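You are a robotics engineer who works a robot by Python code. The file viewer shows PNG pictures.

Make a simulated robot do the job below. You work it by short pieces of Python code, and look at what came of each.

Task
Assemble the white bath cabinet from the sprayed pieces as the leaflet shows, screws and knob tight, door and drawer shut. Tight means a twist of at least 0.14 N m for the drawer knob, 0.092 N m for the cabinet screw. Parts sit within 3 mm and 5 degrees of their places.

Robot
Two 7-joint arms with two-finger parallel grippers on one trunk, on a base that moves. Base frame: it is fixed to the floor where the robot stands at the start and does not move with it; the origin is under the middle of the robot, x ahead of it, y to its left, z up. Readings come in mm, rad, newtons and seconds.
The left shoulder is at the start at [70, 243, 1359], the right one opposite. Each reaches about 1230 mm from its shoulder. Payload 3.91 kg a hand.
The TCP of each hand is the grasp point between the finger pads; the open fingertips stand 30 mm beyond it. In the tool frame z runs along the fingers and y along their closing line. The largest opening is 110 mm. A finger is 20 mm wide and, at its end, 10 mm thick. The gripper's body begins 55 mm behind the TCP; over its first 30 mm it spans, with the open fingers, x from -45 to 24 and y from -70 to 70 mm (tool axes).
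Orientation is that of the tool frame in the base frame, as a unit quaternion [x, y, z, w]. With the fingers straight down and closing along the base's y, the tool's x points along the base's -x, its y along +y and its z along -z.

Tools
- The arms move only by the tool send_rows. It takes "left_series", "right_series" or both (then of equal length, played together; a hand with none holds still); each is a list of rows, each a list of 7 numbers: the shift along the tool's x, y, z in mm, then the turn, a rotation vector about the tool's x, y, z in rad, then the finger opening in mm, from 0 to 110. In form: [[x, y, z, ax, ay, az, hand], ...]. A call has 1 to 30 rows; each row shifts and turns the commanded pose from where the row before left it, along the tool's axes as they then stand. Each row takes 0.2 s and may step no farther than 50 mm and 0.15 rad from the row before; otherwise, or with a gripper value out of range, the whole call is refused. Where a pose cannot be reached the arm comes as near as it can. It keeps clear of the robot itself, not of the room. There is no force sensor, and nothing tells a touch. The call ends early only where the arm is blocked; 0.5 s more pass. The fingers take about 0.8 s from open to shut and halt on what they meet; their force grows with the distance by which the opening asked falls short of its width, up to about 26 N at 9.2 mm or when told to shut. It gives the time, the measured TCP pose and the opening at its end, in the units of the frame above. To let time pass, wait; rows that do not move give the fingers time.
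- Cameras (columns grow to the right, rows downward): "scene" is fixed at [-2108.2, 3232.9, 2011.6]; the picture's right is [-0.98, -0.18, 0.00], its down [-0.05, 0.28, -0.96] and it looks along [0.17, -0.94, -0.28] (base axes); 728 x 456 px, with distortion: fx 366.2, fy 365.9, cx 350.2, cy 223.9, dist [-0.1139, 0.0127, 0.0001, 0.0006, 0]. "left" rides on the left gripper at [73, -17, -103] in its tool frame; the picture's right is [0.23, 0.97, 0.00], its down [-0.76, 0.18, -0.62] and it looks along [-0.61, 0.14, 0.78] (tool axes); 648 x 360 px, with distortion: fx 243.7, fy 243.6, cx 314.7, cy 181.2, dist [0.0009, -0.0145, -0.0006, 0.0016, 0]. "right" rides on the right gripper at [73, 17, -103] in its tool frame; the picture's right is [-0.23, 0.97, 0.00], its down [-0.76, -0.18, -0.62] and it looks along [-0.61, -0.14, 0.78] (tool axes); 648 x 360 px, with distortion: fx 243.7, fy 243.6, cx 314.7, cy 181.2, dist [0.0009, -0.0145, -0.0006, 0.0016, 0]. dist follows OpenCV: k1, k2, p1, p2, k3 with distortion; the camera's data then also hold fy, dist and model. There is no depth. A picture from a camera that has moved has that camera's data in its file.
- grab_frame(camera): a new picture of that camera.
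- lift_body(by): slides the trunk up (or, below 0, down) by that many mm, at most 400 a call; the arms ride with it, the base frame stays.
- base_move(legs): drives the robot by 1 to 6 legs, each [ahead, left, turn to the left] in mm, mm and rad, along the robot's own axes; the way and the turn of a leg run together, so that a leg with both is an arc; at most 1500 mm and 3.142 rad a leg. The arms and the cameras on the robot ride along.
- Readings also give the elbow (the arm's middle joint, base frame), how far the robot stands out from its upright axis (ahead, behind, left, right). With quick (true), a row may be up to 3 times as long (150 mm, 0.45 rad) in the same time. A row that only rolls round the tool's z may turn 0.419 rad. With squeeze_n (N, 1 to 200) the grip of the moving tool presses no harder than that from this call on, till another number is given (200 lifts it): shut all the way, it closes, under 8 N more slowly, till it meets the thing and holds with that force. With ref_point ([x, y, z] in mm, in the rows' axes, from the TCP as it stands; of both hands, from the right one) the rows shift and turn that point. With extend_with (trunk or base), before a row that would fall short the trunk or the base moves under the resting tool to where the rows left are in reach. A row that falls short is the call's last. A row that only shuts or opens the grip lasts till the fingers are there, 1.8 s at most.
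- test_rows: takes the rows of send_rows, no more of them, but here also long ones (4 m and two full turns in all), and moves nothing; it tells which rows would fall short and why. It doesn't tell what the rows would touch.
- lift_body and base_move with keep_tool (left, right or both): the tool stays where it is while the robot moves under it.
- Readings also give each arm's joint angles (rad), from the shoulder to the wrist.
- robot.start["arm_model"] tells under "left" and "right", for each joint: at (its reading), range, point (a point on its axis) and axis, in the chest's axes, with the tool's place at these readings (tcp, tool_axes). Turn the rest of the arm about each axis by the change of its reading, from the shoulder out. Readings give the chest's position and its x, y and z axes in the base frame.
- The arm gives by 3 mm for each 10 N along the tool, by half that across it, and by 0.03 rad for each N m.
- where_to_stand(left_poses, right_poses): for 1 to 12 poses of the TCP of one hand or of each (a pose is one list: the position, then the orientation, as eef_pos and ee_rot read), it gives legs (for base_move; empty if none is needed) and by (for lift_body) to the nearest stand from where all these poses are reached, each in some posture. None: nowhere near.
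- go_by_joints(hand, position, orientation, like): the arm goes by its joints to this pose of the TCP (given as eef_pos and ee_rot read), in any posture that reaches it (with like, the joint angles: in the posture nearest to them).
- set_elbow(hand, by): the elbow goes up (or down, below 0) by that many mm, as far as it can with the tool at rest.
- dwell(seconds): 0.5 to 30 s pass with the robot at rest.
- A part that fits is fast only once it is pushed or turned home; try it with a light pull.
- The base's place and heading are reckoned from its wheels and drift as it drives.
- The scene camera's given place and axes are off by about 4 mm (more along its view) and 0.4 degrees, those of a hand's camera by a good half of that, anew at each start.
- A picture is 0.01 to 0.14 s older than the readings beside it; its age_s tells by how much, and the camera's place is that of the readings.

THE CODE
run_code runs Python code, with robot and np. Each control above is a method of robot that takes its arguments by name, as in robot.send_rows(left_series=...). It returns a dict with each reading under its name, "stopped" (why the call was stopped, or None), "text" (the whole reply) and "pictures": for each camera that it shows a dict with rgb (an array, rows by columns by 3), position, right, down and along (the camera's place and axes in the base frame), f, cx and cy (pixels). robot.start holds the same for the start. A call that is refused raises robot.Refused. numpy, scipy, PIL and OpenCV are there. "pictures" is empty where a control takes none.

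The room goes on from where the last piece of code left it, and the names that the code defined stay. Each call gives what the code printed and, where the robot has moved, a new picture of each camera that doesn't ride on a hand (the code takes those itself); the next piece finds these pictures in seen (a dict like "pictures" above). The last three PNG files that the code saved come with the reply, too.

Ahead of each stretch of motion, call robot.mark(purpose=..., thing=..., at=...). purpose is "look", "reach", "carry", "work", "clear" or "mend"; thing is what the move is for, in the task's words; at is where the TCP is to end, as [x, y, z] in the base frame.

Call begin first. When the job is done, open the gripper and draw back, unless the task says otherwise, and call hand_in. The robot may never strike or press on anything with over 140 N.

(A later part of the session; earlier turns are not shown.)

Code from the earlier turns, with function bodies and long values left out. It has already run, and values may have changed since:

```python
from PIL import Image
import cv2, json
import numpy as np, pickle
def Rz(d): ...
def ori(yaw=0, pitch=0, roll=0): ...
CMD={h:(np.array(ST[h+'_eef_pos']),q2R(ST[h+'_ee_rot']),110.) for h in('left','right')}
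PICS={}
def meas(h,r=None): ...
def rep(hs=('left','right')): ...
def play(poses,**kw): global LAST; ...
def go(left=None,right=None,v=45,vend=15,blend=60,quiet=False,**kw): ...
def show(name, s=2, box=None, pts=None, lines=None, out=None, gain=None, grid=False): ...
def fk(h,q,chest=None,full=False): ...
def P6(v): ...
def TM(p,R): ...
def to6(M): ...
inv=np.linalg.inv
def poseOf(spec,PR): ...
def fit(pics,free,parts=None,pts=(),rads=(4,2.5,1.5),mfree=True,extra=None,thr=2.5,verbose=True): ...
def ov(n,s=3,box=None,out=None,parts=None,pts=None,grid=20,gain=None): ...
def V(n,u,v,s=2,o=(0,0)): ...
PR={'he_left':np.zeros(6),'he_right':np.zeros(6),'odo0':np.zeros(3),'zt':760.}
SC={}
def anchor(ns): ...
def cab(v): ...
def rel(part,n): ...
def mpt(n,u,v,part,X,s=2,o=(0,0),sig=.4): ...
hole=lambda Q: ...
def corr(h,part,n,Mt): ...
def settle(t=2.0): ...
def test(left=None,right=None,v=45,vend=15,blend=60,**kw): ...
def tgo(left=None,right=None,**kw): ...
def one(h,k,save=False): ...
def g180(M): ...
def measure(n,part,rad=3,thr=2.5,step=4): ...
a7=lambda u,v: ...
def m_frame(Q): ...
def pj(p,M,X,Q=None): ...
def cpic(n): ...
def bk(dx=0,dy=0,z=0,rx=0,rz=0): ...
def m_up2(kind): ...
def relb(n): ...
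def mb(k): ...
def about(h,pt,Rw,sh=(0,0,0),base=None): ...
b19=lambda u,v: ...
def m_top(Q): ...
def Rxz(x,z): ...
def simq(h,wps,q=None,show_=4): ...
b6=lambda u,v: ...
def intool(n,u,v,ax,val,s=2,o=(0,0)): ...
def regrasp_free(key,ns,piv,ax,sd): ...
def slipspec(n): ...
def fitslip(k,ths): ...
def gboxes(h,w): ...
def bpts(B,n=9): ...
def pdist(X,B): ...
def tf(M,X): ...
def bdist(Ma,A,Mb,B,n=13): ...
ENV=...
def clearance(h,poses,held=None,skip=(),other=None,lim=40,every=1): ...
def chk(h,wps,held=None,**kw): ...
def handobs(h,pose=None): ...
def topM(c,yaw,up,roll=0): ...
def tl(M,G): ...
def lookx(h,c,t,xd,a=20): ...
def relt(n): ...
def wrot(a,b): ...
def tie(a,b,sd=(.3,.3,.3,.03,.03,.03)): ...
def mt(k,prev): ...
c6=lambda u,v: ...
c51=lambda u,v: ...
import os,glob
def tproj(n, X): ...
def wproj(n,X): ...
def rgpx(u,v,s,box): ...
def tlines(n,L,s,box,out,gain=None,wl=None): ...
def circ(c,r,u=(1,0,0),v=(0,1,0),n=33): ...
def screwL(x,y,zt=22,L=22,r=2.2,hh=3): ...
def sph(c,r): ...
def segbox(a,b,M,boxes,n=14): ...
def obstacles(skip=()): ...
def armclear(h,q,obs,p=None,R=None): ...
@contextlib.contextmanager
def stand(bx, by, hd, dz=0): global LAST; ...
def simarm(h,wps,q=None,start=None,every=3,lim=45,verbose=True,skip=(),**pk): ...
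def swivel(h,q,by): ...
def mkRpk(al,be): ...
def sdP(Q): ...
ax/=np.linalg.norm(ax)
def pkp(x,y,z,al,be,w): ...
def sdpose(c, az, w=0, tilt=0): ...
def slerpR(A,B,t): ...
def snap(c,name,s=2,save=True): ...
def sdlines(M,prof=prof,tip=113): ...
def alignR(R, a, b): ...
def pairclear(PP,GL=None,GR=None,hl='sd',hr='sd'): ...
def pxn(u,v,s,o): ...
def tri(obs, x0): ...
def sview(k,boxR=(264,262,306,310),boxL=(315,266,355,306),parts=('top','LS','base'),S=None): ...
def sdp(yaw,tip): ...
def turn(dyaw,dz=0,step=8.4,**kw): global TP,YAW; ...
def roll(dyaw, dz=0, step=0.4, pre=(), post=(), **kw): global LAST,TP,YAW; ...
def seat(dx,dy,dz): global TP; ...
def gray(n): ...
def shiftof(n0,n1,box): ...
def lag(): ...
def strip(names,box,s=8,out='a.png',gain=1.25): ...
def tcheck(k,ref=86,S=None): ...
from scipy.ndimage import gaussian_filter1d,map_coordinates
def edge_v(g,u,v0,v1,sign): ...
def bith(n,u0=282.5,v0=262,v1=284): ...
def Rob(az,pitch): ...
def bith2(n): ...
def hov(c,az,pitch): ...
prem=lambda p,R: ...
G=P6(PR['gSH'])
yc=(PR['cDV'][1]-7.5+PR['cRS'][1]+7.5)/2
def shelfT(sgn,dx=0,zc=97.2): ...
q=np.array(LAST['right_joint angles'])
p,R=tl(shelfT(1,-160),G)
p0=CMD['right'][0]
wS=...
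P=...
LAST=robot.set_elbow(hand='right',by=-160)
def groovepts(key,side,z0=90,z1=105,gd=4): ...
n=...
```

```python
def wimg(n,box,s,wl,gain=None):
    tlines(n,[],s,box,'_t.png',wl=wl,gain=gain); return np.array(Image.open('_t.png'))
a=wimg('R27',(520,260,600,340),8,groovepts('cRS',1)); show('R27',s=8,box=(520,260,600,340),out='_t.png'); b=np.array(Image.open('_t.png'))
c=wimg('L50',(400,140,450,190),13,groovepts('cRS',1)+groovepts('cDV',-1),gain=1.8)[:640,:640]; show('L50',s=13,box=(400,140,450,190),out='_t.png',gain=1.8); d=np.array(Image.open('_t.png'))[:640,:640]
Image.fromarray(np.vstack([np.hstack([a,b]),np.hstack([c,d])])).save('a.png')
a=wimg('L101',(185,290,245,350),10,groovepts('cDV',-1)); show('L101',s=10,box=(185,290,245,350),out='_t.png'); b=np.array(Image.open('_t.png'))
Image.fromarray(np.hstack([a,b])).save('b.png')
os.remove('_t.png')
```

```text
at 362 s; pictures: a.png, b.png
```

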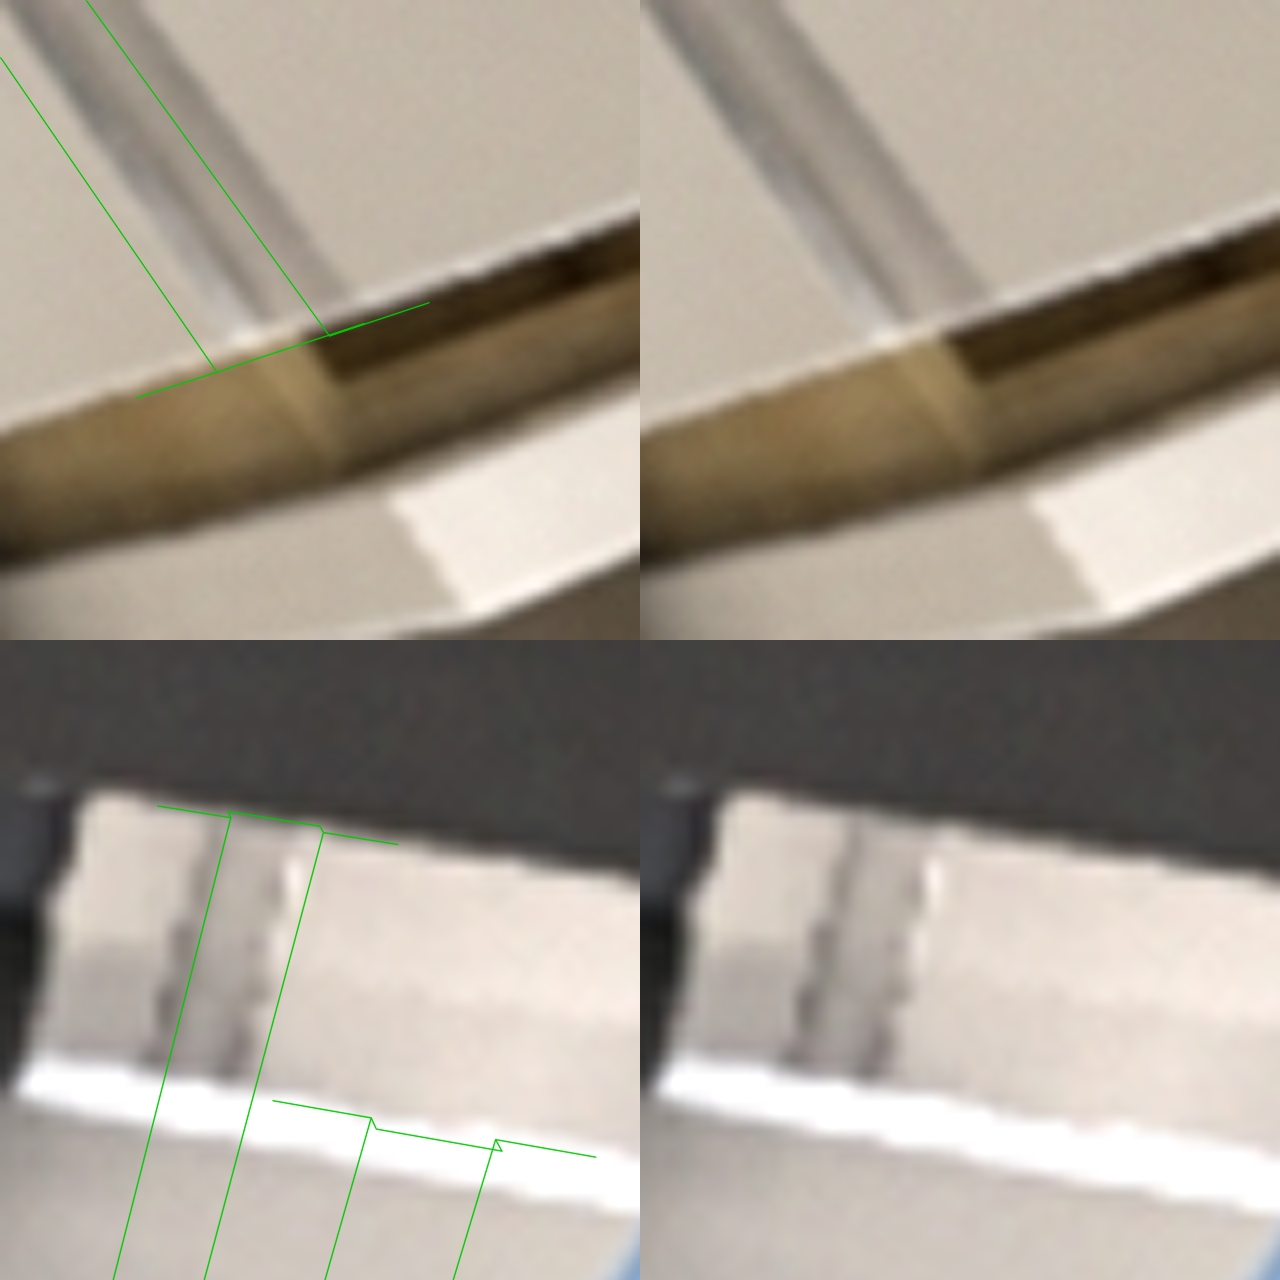

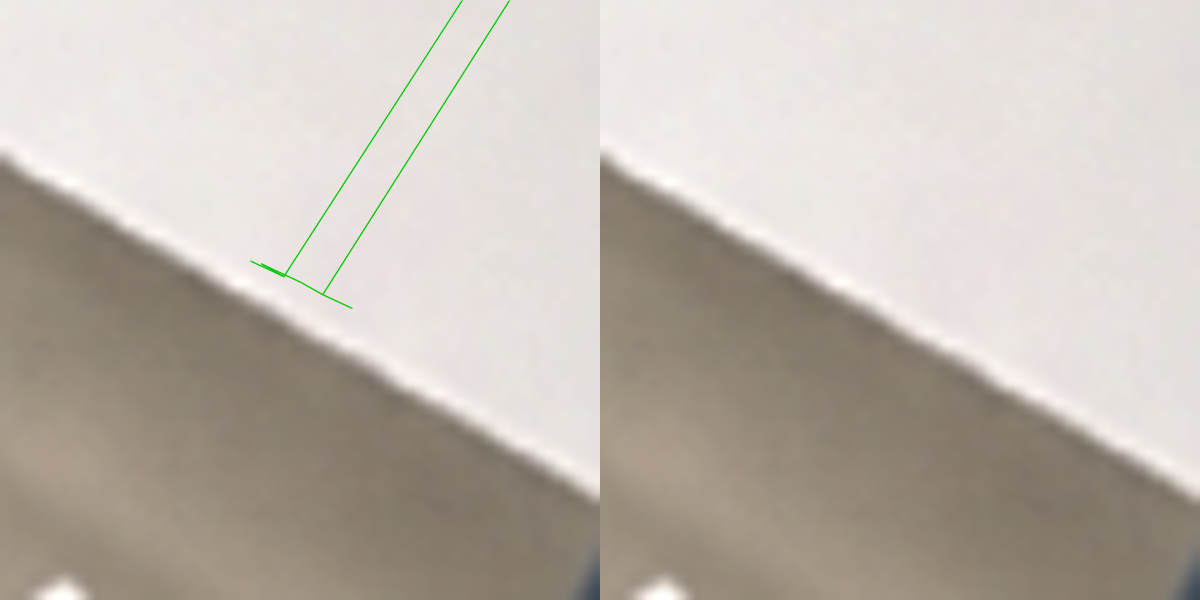

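```python
def zprof(n,M,y,xs,z0,z1):
    zs=np.arange(z0,z1,.05); g=gray(n); pr=[]
    for x in xs:
        uv=wproj(n,tf(M,np.c_[np.full_like(zs,x),np.full_like(zs,y),zs])); pr.append(map_coordinates(g,[uv[:,1],uv[:,0]],order=3))
    return zs,np.mean(pr,0)
import matplotlib; matplotlib.use('Agg'); import matplotlib.pyplot as plt
fig,ax=plt.subplots(2,1,figsize=(12,9))
Mrs=P6(PR['base_old'])@P6(PR['cRS'])
for n in ['R26','R27','R28','R29']:
    for xs in (np.arange(8,30,1.),np.arange(40,70,1.),np.arange(80,120,1.)):
        zs,pr=zprof(n,Mrs,7.5,xs,85,120); d=np.gradient(gaussian_filter1d(pr,4)); ax[0].plot(zs,pr)
        a=zs[(zs<100)][d[zs<100].argmin()]; b=zs[zs>104][d[zs>104].argmax()]; print(n,xs[0],round(a,2),round(b,2))
for n in ['L47','L48','L49','L50','L55','L56','L62','L64']:
    zs,pr=zprof(n,Mrs,7.5,np.arange(10,75,1.),80,125); ax[1].plot(zs,pr)
for a in ax: a.grid()
plt.savefig('a.png'); plt.close()
```

```text
Traceback (most recent call last):
  File "code189", line 6, in <module>
    import matplotlib; matplotlib.use('Agg'); import matplotlib.pyplot as plt
    ^^^^^^^^^^^^^^^^^
ModuleNotFoundError: No module named 'matplotlib'
at 362 s; pictures: none, as the robot has not moved
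```

```python
Mrs=P6(PR['base_old'])@P6(PR['cRS'])
def plot(curves,out,W=1200,H=400):
    im=np.full((H,W,3),255,np.uint8); x0=min(c[0][0] for c in curves); x1=max(c[0][-1] for c in curves); y0=min(c[1].min() for c in curves); y1=max(c[1].max() for c in curves)
    for x in np.arange(np.ceil(x0),x1): 
        u=int((x-x0)/(x1-x0)*W); cv2.line(im,(u,0),(u,H),(225,225,225) if x%5 else (150,150,150),1)
        if x%5==0: cv2.putText(im,str(int(x)),(u+2,H-5),0,.5,(0,0,0),1)
    rng=np.random.default_rng(1)
    for x,y in curves: cv2.polylines(im,[np.c_[(x-x0)/(x1-x0)*W,H-20-(y-y0)/(y1-y0)*(H-30)].astype(np.int32)],False,tuple(rng.integers(0,200,3).tolist()),1,cv2.LINE_AA)
    Image.fromarray(im).save(out)
C=[]
for n in ['R26','R27','R28','R29']:
    for xs in (np.arange(8,30,1.),np.arange(40,70,1.),np.arange(80,120,1.)):
        zs,pr=zprof(n,Mrs,7.5,xs,85,120); d=np.gradient(gaussian_filter1d(pr,4)); C.append((zs,pr))
        a=zs[(zs<100)][d[zs<100].argmin()]; b=zs[zs>104][d[zs>104].argmax()]; print(n,xs[0],round(a,2),round(b,2))
plot(C,'a.png')
plot([zprof(n,Mrs,7.5,np.arange(10,75,1.),80,125) for n in ['L47','L48','L49','L50','L55','L56','L62','L64']],'b.png')
```

```text
R26 8.0 93.75 109.6
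R26 40.0 93.85 109.55
R26 80.0 93.8 109.55
R27 8.0 94.25 110.05
R27 40.0 94.1 110.0
R27 80.0 94.2 110.0
R28 8.0 93.85 109.7
R28 40.0 93.9 109.55
R28 80.0 93.85 109.45
R29 8.0 92.2 107.95
R29 40.0 92.2 107.95
R29 80.0 92.15 107.95
at 362 s; pictures: a.png, b.png
```

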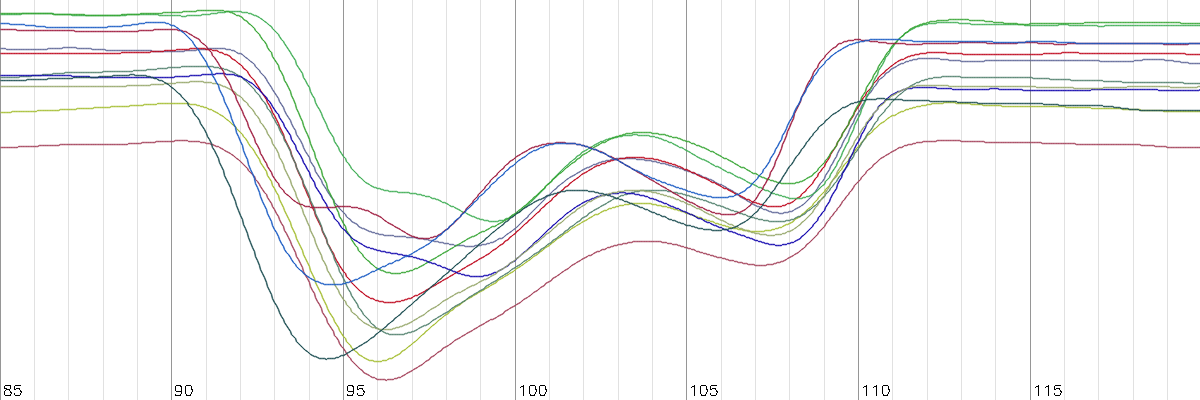

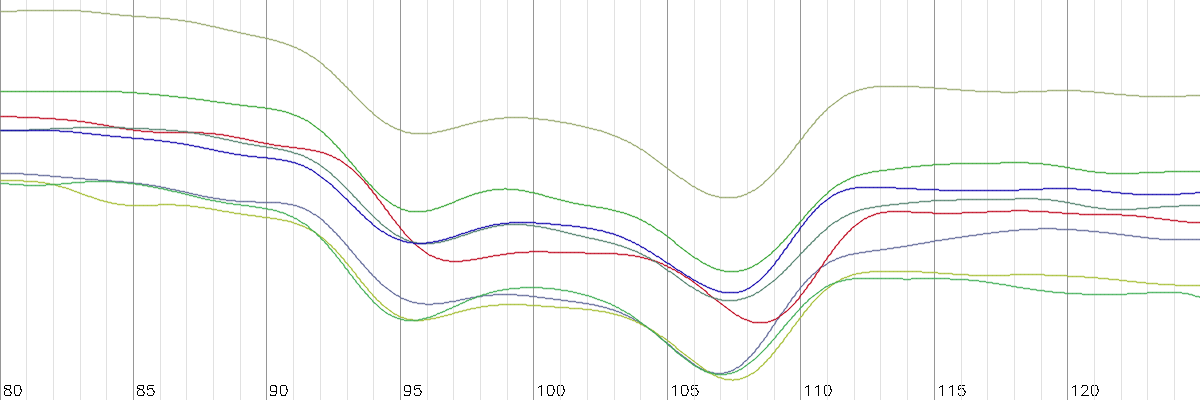

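```python
g0=PR['gSH'].copy()
fit(['R115'],{'gSH':np.array([1,.7,1,.4,.4,.2])},parts=['shelf','base','DV','RS','top','LS'])
print(PR['gSH']-g0); anchor(['R115']); G=P6(PR['gSH'])
print(to6(inv(shelfT(1,0,101.25))@poseOf(SC['R115']['shelf'],PR)))
ov('R115',s=5,box=(230,130,480,360),out='a.png')
```

```text
R115 base:97/0.35 LS:6/0.18 DV:63/0.33 RS:36/0.12 shelf:112/0.19 top:114/0.27 pts [] m [-0.88 -0.66  2.13 -0.03 -0.17 -0.11]
  gSH [  75.91   -0.21  139.12    0.19 -179.88    0.45] +- [0.63 0.24 0.54 0.22 0.25 0.13]
[0.156 0.084 1.02  0.146 0.088 0.235]
right true-cmd [4.95 2.88 0.4 ] [0.12 0.45 0.06]
[  2.876   4.992 158.939   0.603   0.026  -0.213]
at 362 s; pictures: a.png
```

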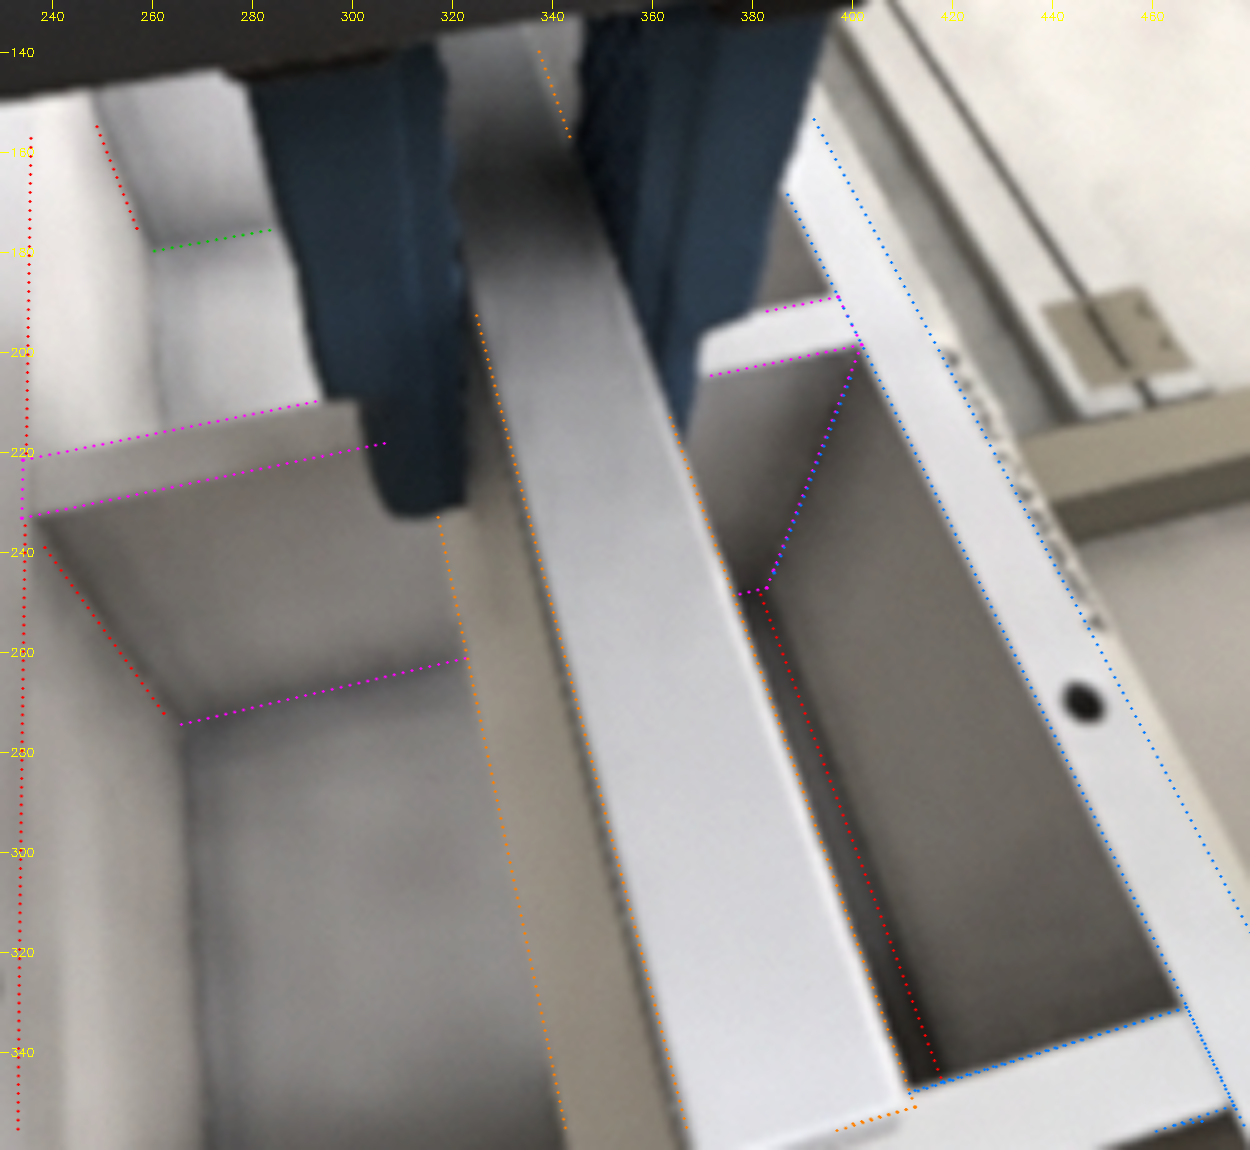

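```python
for k in('gRS','gDV','gBK','gT'): print(k,PR[k].round(2))
pc,Rc=corr('right','shelf','R115',shelfT(1,-154,101.25))
go(right=[(pc+[-2,0,0],Rc,0),(pc,Rc,0)],v=5,vend=3)
settle(); n=one('right',116)
fit(['R115','R116'],{'gSH':np.array([1,.7,1,.4,.4,.2]),'odo3':np.array([2,2,.1])},parts=['shelf','base','DV','RS','top','LS'])
def sherr(n,zc=101.25):
    M=inv(cab([0,0,0]))@poseOf(SC[n]['shelf'],PR); X=tf(M,np.array([[0,0,0],[PR['shA'],0,0],[0,0,PR['shB']],[PR['shA'],0,PR['shB']]],float))
    print('far R, far L, near R, near L:',(X-[[0,yc-PR['shA']/2,zc],[0,yc+PR['shA']/2,zc]]*2).round(2).tolist())
sherr(n)
Mdv=cab([0,0,0])@P6(PR['cDV'])
gl=[tf(Mdv,np.array([[0,-7.5,z],[149,-7.5,z]])) for z in(93.9,109.7)]
tlines(n,[],12,(290,205,350,285),'a.png',wl=gl,gain=1.6); show(n,s=12,box=(290,205,350,285),out='b.png',gain=1.6)
```

```text
gRS [ 82.94  -0.47 186.64  -0.18 179.44   0.03]
gDV [ 74.93  -0.72 183.85  -0.02 179.71   0.41]
gBK [173.07  -0.58 185.67  -0.14 180.2   -0.11]
gT [  3.73   8.7  -44.8   69.7  -68.84  68.76]
right pos [ 400.2 -175.7  913.9] err [-2.5 -3.2 -0.3] rot err deg [ 0.23 -0.29 -0.21] w 14.7 j [0.901, 1.299, -2.096, 1.763, -1.304, -1.278, 1.129] elb [44.5, -344.2, 1357.2]
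t 363.3 stopped None trunk [-928.0, 12.0] base [-141.7, 409.8, -0.02]
R115 base:97/0.31 LS:6/0.17 DV:64/0.34 RS:36/0.10 shelf:115/0.11 top:115/0.30 pts [] m [ 0.4  -0.7   0.11 -0.04 -0.09 -0.11]
R116 base:92/0.39 LS:7/0.15 DV:67/0.35 RS:24/0.15 shelf:115/0.10 top:112/0.33 pts [] m [-0.58 -0.86  0.55 -0.05 -0.1  -0.18]
  gSH [  76.28    0.04  139.46    0.27 -179.73    0.63] +- [0.49 0.18 0.41 0.16 0.19 0.1 ]
  odo3 [0.99 2.72 0.11] +- [0.81 0.94 0.08]
far R, far L, near R, near L: [[-5.09, 0.04, 0.47], [-4.59, 0.04, 0.53], [-155.07, 0.54, 0.22], [-154.57, 0.54, 0.28]]
at 363 s; pictures: scene, a.png, b.png
```

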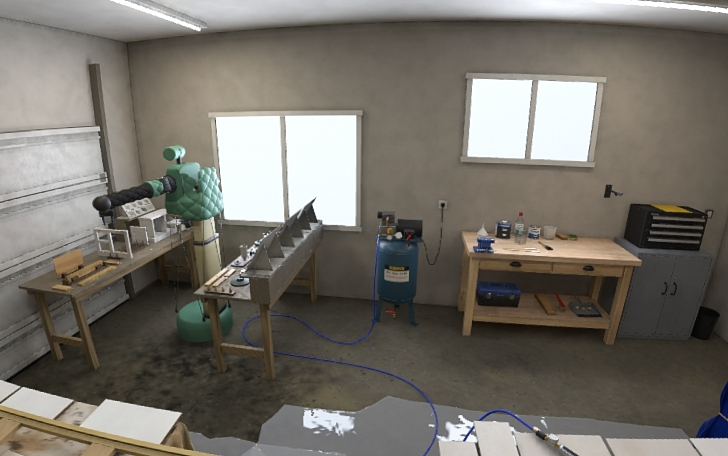

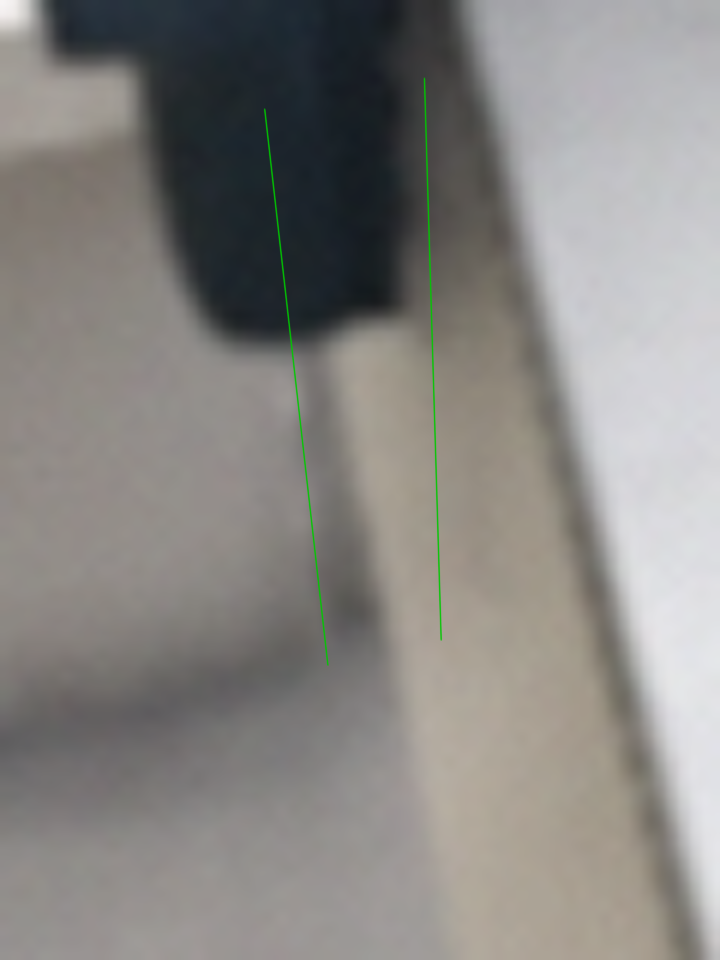

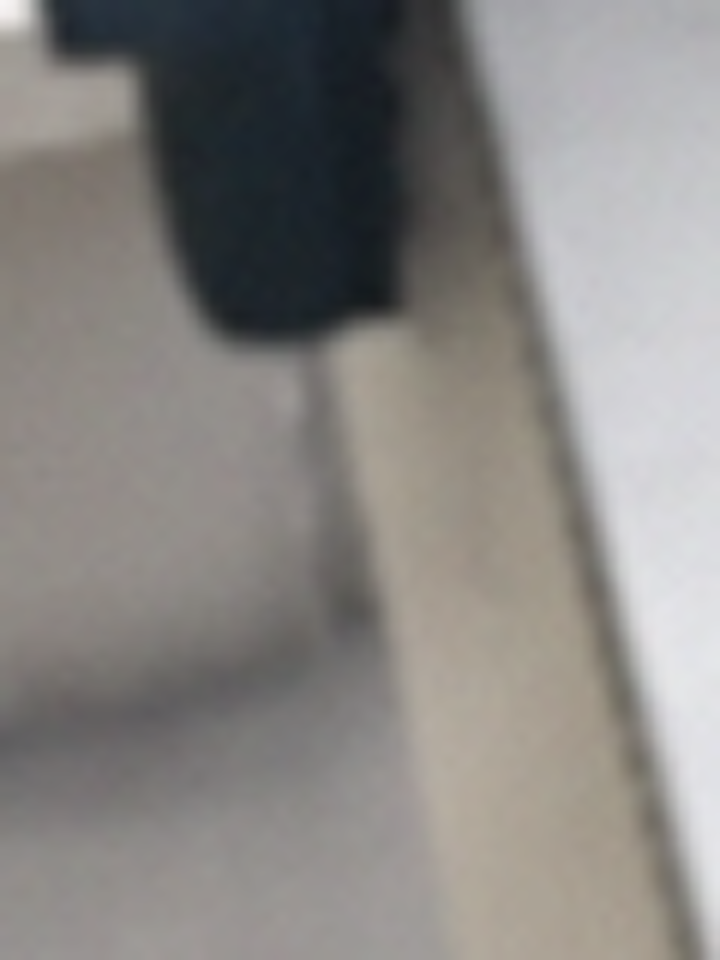

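```python
def freefit(pics,free,parts,fn,bs=(3,3,3,.6,.6,.6),**kw):
    # fit with the cabinet's pose loose as well, report through fn, then restore
    keep={k:np.copy(v) for k,v in PR.items()}
    fit(pics,dict(free,base0=np.array(bs)),parts=parts,**kw); r=fn()
    for k in ['base0']+['m_'+n for n in pics]: PR[k]=keep[k]
    return r
freefit(['R116'],{'gSH':np.array([1,.7,1,.4,.4,.4])},['shelf','base','DV','RS','top','LS'],lambda:(sherr('R116'),ov('R116',s=4,box=(160,130,520,360),out='a.png')))
```

```text
R116 base:91/0.30 LS:7/0.16 DV:67/0.31 RS:23/0.12 shelf:113/0.08 top:112/0.25 pts [] m [-0.05 -0.11 -0.01 -0.01 -0.01 -0.01]
  gSH [  76.4     0.14  139.52    0.28 -179.68    0.71] +- [0.56 0.25 0.54 0.2  0.22 0.14]
  base0 [545.93 -72.91 813.37   0.22  -0.3   -0.05] +- [1.19 1.19 1.2  0.15 0.24 0.18]
far R, far L, near R, near L: [[-4.79, -0.14, 0.87], [-4.3, -0.14, 0.8], [-154.77, 0.34, 1.43], [-154.28, 0.34, 1.35]]
at 363 s; pictures: a.png
```

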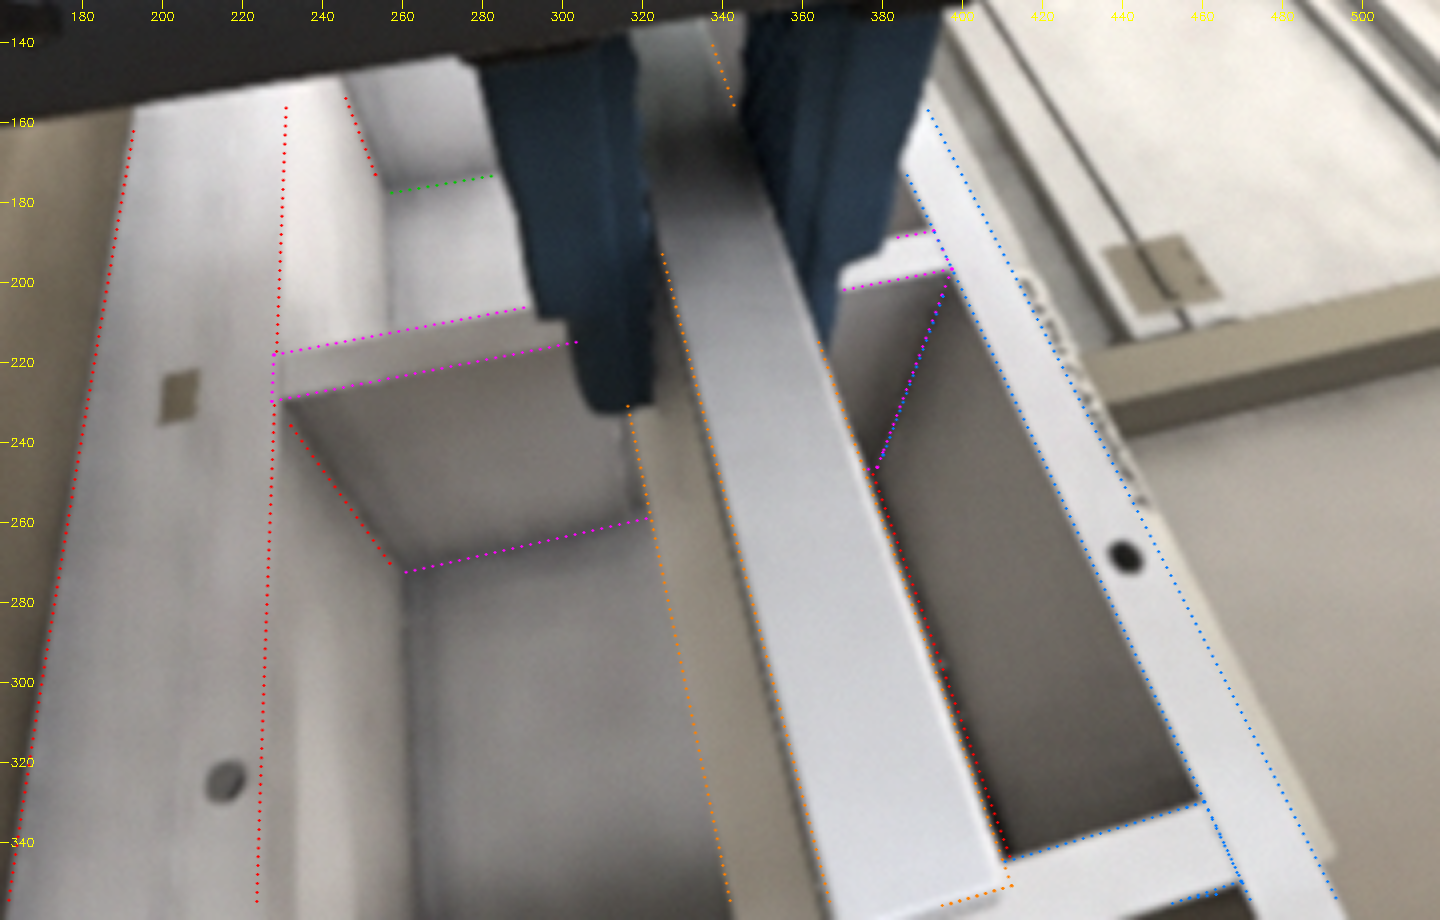

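```python
c=CMD['right']; p1=c[0]+[1.5,0,-1.0]
play({'right':[(p1,c[1],0),(p1+[2.5,0,0],c[1],0),(p1+[5,0,0],c[1],0),(p1+[7.5,0,0],c[1],0)]}); rep(['right'])
settle(); n=one('right',117)
fit([n],{},parts=['base','DV','RS','top','LS']); sherr(n)
tlines(n,[],12,(290,205,350,285),'a.png',wl=gl,gain=1.6)
print(shiftof('R116','R117',(350,250,420,350)))
```

```text
right pos [ 409.  -176.4  912.2] err [-2.7 -3.9 -1. ] rot err deg [ 0.18 -0.35 -0.27] w 14.7 j [0.902, 1.29, -2.089, 1.751, -1.299, -1.269, 1.133] elb [46.2, -342.1, 1355.1]
t 364.3 stopped None trunk [-928.0, 12.0] base [-141.7, 409.8, -0.02]
R117 base:93/0.50 LS:7/0.11 DV:68/0.36 RS:27/0.13 top:117/0.87 pts [] m [ 0.15  0.38  1.13 -0.07 -0.09 -0.13]
far R, far L, near R, near L: [[3.23, -0.69, -1.38], [3.92, -0.69, -1.13], [-146.75, -0.0, -1.58], [-146.05, -0.0, -1.32]]
(array([-0.25 , -1.125]), 0.997)
at 364 s; pictures: scene, a.png
```

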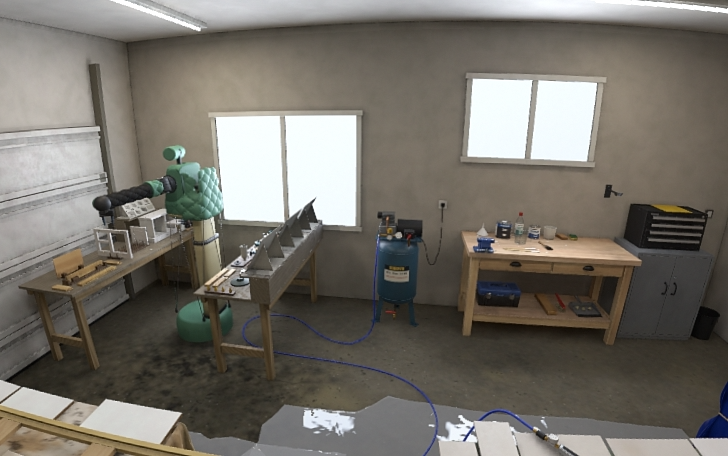

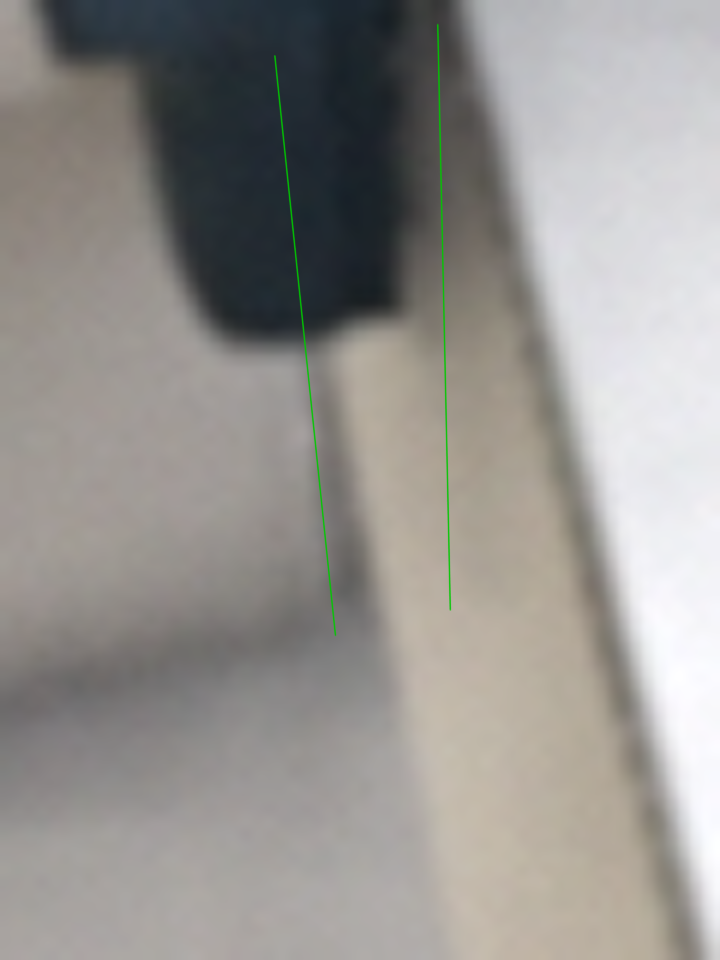

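```python
PR['m_R117']=np.zeros(6)
freefit(['R117'],{'gSH':np.array([1,.7,1,.4,.4,.4])},['shelf','base','DV','RS','top','LS'],lambda:(sherr('R117'),ov('R117',s=4,box=(160,130,520,360),out='a.png')),bs=(5,3,3,1,1,1),rads=(6,4,2.5,1.5))
a=PICS['R116']['rgb'][::-1,::-1].astype(float).mean(2); b=PICS['R117']['rgb'][::-1,::-1].astype(float).mean(2)
Image.fromarray(cv2.resize(np.clip(np.dstack([a/a.mean(),b/b.mean(),b/b.mean()])*110,0,255).astype(np.uint8),None,fx=2,fy=2,interpolation=cv2.INTER_CUBIC)).save('b.png')
```

```text
R117 base:94/0.41 LS:7/0.11 DV:67/0.38 RS:27/0.12 shelf:119/0.08 top:117/0.83 pts [] m [ 0.04  0.08  0.04 -0.01 -0.   -0.01]
  gSH [  76.53    0.16  139.57    0.31 -179.63    0.73] +- [0.56 0.24 0.54 0.21 0.22 0.14]
  base0 [545.21 -72.37 814.55   0.15  -0.2   -0.05] +- [1.25 1.18 1.2  0.16 0.24 0.17]
far R, far L, near R, near L: [[3.51, -0.86, -1.14], [4.19, -0.86, -0.92], [-146.47, -0.19, -0.96], [-145.79, -0.19, -0.74]]
at 364 s; pictures: a.png, b.png
```

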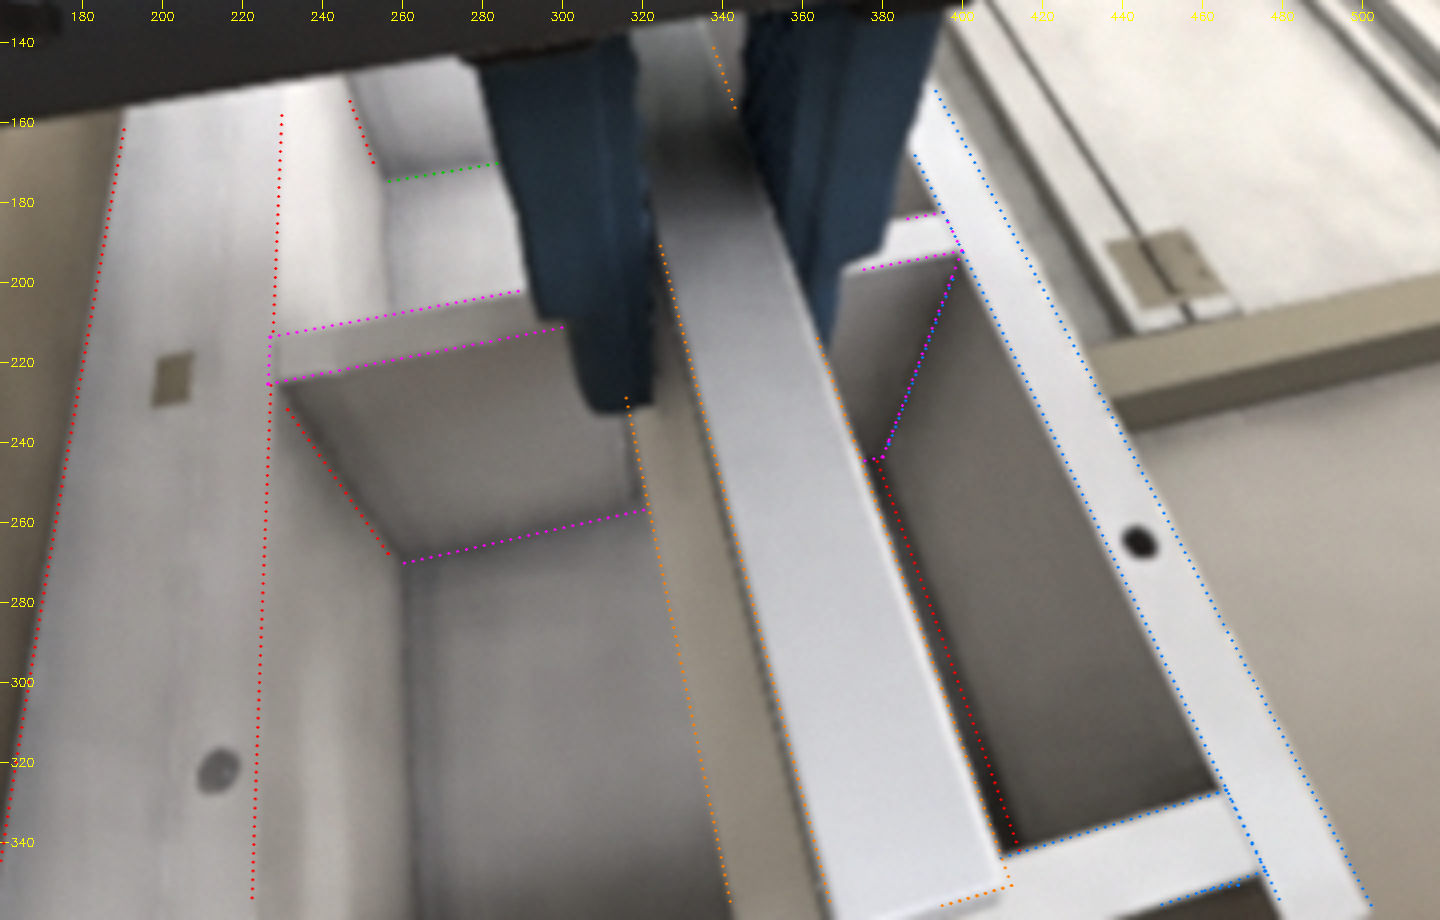

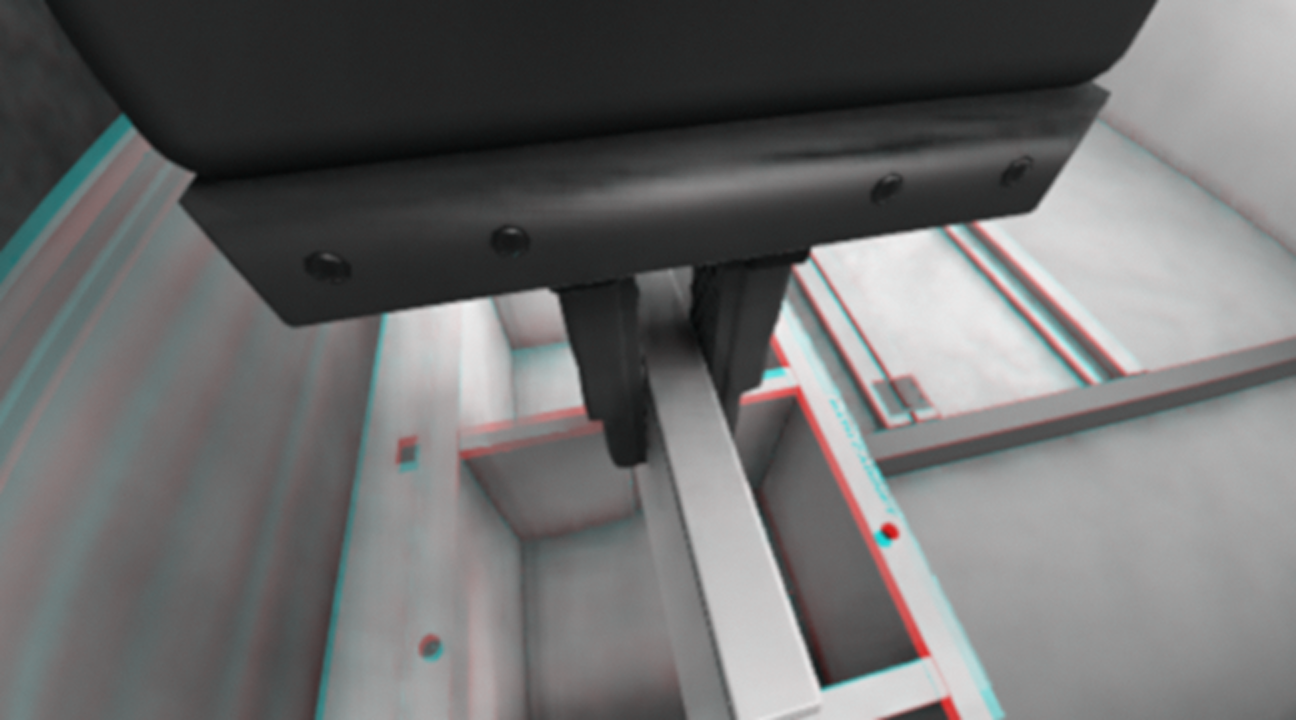

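```python
import dis
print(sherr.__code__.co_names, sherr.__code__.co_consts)
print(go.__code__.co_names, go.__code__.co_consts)
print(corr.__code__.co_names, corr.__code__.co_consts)
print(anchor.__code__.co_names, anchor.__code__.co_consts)
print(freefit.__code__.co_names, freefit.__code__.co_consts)
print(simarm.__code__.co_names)
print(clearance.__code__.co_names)
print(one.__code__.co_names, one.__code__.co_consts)
print(type(ENV), ENV if len(str(ENV))<1500 else str(ENV)[:1500])
print(np.round(P6(shelfT(1,0,101.25)),2) if np.shape(shelfT(1,0,101.25))==(4,4) else shelfT(1,0,101.25))
print(list(PICS.keys())[-6:])
print(PICS['R117'].keys())
print(meas('right'))
```

```text
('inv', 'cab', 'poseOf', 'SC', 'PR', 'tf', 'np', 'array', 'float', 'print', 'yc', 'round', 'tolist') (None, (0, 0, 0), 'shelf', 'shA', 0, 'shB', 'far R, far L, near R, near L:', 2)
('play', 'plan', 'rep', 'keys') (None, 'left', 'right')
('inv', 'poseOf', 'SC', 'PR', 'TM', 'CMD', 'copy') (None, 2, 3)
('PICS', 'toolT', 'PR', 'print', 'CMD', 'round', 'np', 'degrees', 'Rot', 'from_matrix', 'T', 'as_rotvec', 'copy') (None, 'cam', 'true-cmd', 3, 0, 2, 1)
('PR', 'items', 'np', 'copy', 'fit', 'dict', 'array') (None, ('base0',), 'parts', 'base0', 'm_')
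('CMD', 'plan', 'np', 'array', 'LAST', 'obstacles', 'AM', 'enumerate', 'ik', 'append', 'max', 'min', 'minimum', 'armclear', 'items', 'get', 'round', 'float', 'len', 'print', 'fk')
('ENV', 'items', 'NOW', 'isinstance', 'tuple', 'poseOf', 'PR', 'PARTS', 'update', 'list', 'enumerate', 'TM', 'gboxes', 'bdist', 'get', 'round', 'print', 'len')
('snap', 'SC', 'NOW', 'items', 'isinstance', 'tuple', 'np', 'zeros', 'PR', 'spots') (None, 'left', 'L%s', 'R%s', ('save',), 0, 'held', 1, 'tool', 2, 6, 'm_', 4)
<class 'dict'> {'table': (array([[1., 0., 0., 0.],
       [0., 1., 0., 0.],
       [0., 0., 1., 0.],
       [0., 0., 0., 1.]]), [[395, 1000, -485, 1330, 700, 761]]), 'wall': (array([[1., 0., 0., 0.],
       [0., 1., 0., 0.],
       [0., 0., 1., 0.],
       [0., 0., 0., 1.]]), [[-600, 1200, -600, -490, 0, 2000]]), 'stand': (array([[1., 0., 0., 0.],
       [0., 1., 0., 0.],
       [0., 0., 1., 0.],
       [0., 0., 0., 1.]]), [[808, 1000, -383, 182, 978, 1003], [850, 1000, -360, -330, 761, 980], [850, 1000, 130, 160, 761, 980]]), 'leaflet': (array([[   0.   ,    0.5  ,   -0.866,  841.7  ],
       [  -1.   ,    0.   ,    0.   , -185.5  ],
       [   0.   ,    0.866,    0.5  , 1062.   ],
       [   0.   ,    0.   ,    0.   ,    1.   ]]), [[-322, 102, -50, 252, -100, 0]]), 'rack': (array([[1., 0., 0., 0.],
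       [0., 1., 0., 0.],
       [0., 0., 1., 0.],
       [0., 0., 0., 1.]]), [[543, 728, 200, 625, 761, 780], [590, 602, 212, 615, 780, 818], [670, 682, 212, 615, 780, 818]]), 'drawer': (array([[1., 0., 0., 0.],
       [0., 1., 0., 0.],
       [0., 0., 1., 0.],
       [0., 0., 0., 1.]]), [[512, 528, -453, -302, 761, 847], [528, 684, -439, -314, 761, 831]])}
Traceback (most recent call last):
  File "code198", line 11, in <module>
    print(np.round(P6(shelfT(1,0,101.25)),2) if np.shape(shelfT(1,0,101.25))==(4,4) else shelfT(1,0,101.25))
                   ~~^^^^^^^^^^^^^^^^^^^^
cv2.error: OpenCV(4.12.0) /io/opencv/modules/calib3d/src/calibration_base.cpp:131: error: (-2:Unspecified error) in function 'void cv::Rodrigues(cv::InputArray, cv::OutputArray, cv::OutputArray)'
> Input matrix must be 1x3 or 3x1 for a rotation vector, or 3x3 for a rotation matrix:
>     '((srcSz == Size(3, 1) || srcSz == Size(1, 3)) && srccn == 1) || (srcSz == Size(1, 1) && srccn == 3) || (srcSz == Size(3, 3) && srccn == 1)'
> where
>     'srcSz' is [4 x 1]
at 364 s; pictures: none, as the robot has not moved
```

```python
print(np.round(to6(shelfT(1,0,101.25)),2))
print(np.round(to6(poseOf(SC['R117']['shelf'],PR)),2))
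sherr(117) if 117 in SC else sherr('R117')
print(PICS['R117'].keys())
print(meas('right'))
print(np.round(TM(CMD['right'][0],CMD['right'][1]),2) if True else '')
for k in ['shA','shB','shT','shL']: print(k,PR.get(k))
print([k for k in PR if not k.startswith('m_')])
```

```text
[ 696.12 -247.67  915.3   -69.24  -69.35   69.35]
[ 548.17 -248.78  914.28  -69.35  -69.27   68.81]
far R, far L, near R, near L: [[2.02, -0.87, -1.02], [3.07, -0.88, -0.37], [-147.96, 0.17, -1.38], [-146.9, 0.17, -0.73]]
dict_keys(['position', 'right', 'down', 'along', 'f', 'cx', 'cy', 'fy', 'dist', 'model', 'age_s', 'rgb', 'tool', 'cam', 'base', 'odo', 'T0', 'mask', 'g'])
(array([ 409. , -176.4,  912.2]), array([[-0.001,  0.011,  1.   ],
       [-1.   ,  0.001, -0.001],
       [-0.001, -1.   ,  0.011]]), 14.7)
[[   0.      0.      1.    411.72]
 [  -1.     -0.      0.   -172.53]
 [   0.     -1.      0.    913.24]
 [   0.      0.      0.      1.  ]]
shA 151.4148526691923
shB 149.97843176606062
shT 14.230247605006577
shL None
['he_left', 'he_right', 'odo0', 'zt', 'bW', 'bD', 'bH', 's0', 's1', 'sw', 'syL', 'syM', 'syR', 'th', 'sD', 'sH', 'tH', 't0', 't1', 'dD', 'g0', 'g1', 'gz0', 'gz1', 'gd', 'hx', 'shA', 'shB', 'shT', 'bkW', 'bkT', 'bkH', 'drW', 'drT', 'drH', 'tpW', 'tpT', 'tpD', 'base0', 'LS0', 'DV0', 'RS0', 'SH0', 'BK0', 'DR0', 'TP0', 'sp_0', 'sp_1', 'sp_2', 'sp_3', 'sp_4', 'sp_5', 'sp_6', 'sp_7', 'sp_8', 'sp_9', 'sp_10', 'sp_11', 'sp_12', 'sp_13', 'sp_14', 'sp_15', 'sp_16', 'odo1', 'gLS', 'tc', '_p', 'cLS', 'gRS', 'cRS', 'gDV', 'cDV', 'fW', 'fH', 'fT', 'fo', 'fs0', 'fs1', 'fz0', 'fz1', 'fm0', 'fm1', 'FR0', 'in_left', 'in_right', 'gBK', 'tW', 'tD', 'tT', 'm0', 'm1', 'myL', 'myM', 'myR', 'mw', 'thx', 'thr', 'TP1', 'cBK', 'gTL', 'slip', 'gTL2', 'gT', 'cTP', 'hoL', 'hoW', 'hoH', 'HO', 'odo2', 'odo3',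 'base_old', 'gSH']
at 364 s; pictures: none, as the robot has not moved
```

```python
print({k:round(float(PR[k]),2) for k in ['bW','bD','bH','s0','s1','sw','syL','syM','syR','th','sD','sH','dD','g0','g1','gz0','gz1','gd','bkT','fW','fH','fT','fo','fs0','fs1','fz0','fz1','fm0','fm1','drW','drT','drH','tW','tD','tT']})
p,R,w=CMD['right']
R2=Rz(0.2)@R
print(Rz(90).round(2))
wps=[(p+np.array([15,0.1,0.4]),R2,0),(p+np.array([60,0.2,0.5]),R2,0)]
q,P=simarm('right',wps+[(p+np.array([148,0.2,0.5]),R2,0)],skip=('shelf',))
print(q)
```

```text
{'bW': 399.91, 'bD': 169.69, 'bH': 50.5, 's0': 14.33, 's1': 134.62, 'sw': 15.64, 'syL': 179.6, 'syM': -19.99, 'syR': -179.43, 'th': 14.92, 'sD': 169.85, 'sH': 200.91, 'dD': 149.73, 'g0': 151.32, 'g1': 157.92, 'gz0': 90.0, 'gz1': 105.0, 'gd': 5.0, 'bkT': 5.99, 'fW': 399.55, 'fH': 268.55, 'fT': 15.87, 'fo': 165.56, 'fs0': -5.44, 'fs1': -34.62, 'fz0': 49.69, 'fz1': 239.36, 'fm0': 132.69, 'fm1': 157.25, 'drW': 189.92, 'drT': 14.67, 'drH': 185.51, 'tW': 399.53, 'tD': 170.0, 'tT': 17.73}
[[ 0. -1.  0.]
 [ 1.  0.  0.]
 [ 0.  0.  1.]]
0 [ 426. -172.  914.] [ 0.92  1.26 -2.08  1.73 -1.28 -1.23  1.12] 0.0 [  56. -343. 1348.]
3 [ 527. -172.  914.] [ 0.98  1.17 -2.03  1.59 -1.21 -1.12  1.15] 0.0 [ 106. -322. 1331.]
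5 [ 560. -172.  914.] [ 1.    1.13 -2.02  1.54 -1.2  -1.08  1.17] 0.0 [ 123. -313. 1325.]
right n 6 ikerr 0.0 margin 0.49 arm clear {}
[ 1.     1.131 -2.023  1.537 -1.199 -1.083  1.168]
at 364 s; pictures: none, as the robot has not moved
```

```python
robot.mark(purpose='carry',thing='shelf',at=[558,-175,913])
wps=[(p+np.array([15,0.1,0.4]),R2,0),(p+np.array([70,0.2,0.5]),R2,0)]
go(right=wps,v=12,vend=8)
settle(1.0)
one('right',118)
anchor(['R118']) if False else None
ov('R118',2,out='a.png')
```

```text
right pos [ 478.8 -175.6  912.2] err [-2.9 -3.3 -1.5] rot err deg [ 0.18 -0.   -0.36] w 14.7 j [0.953, 1.23, -2.058, 1.67, -1.25, -1.187, 1.147] elb [81.7, -333.8, 1345.3]
t 366.1 stopped None trunk [-928.0, 12.0] base [-141.7, 409.8, -0.02]
at 366 s; pictures: scene, a.png
```

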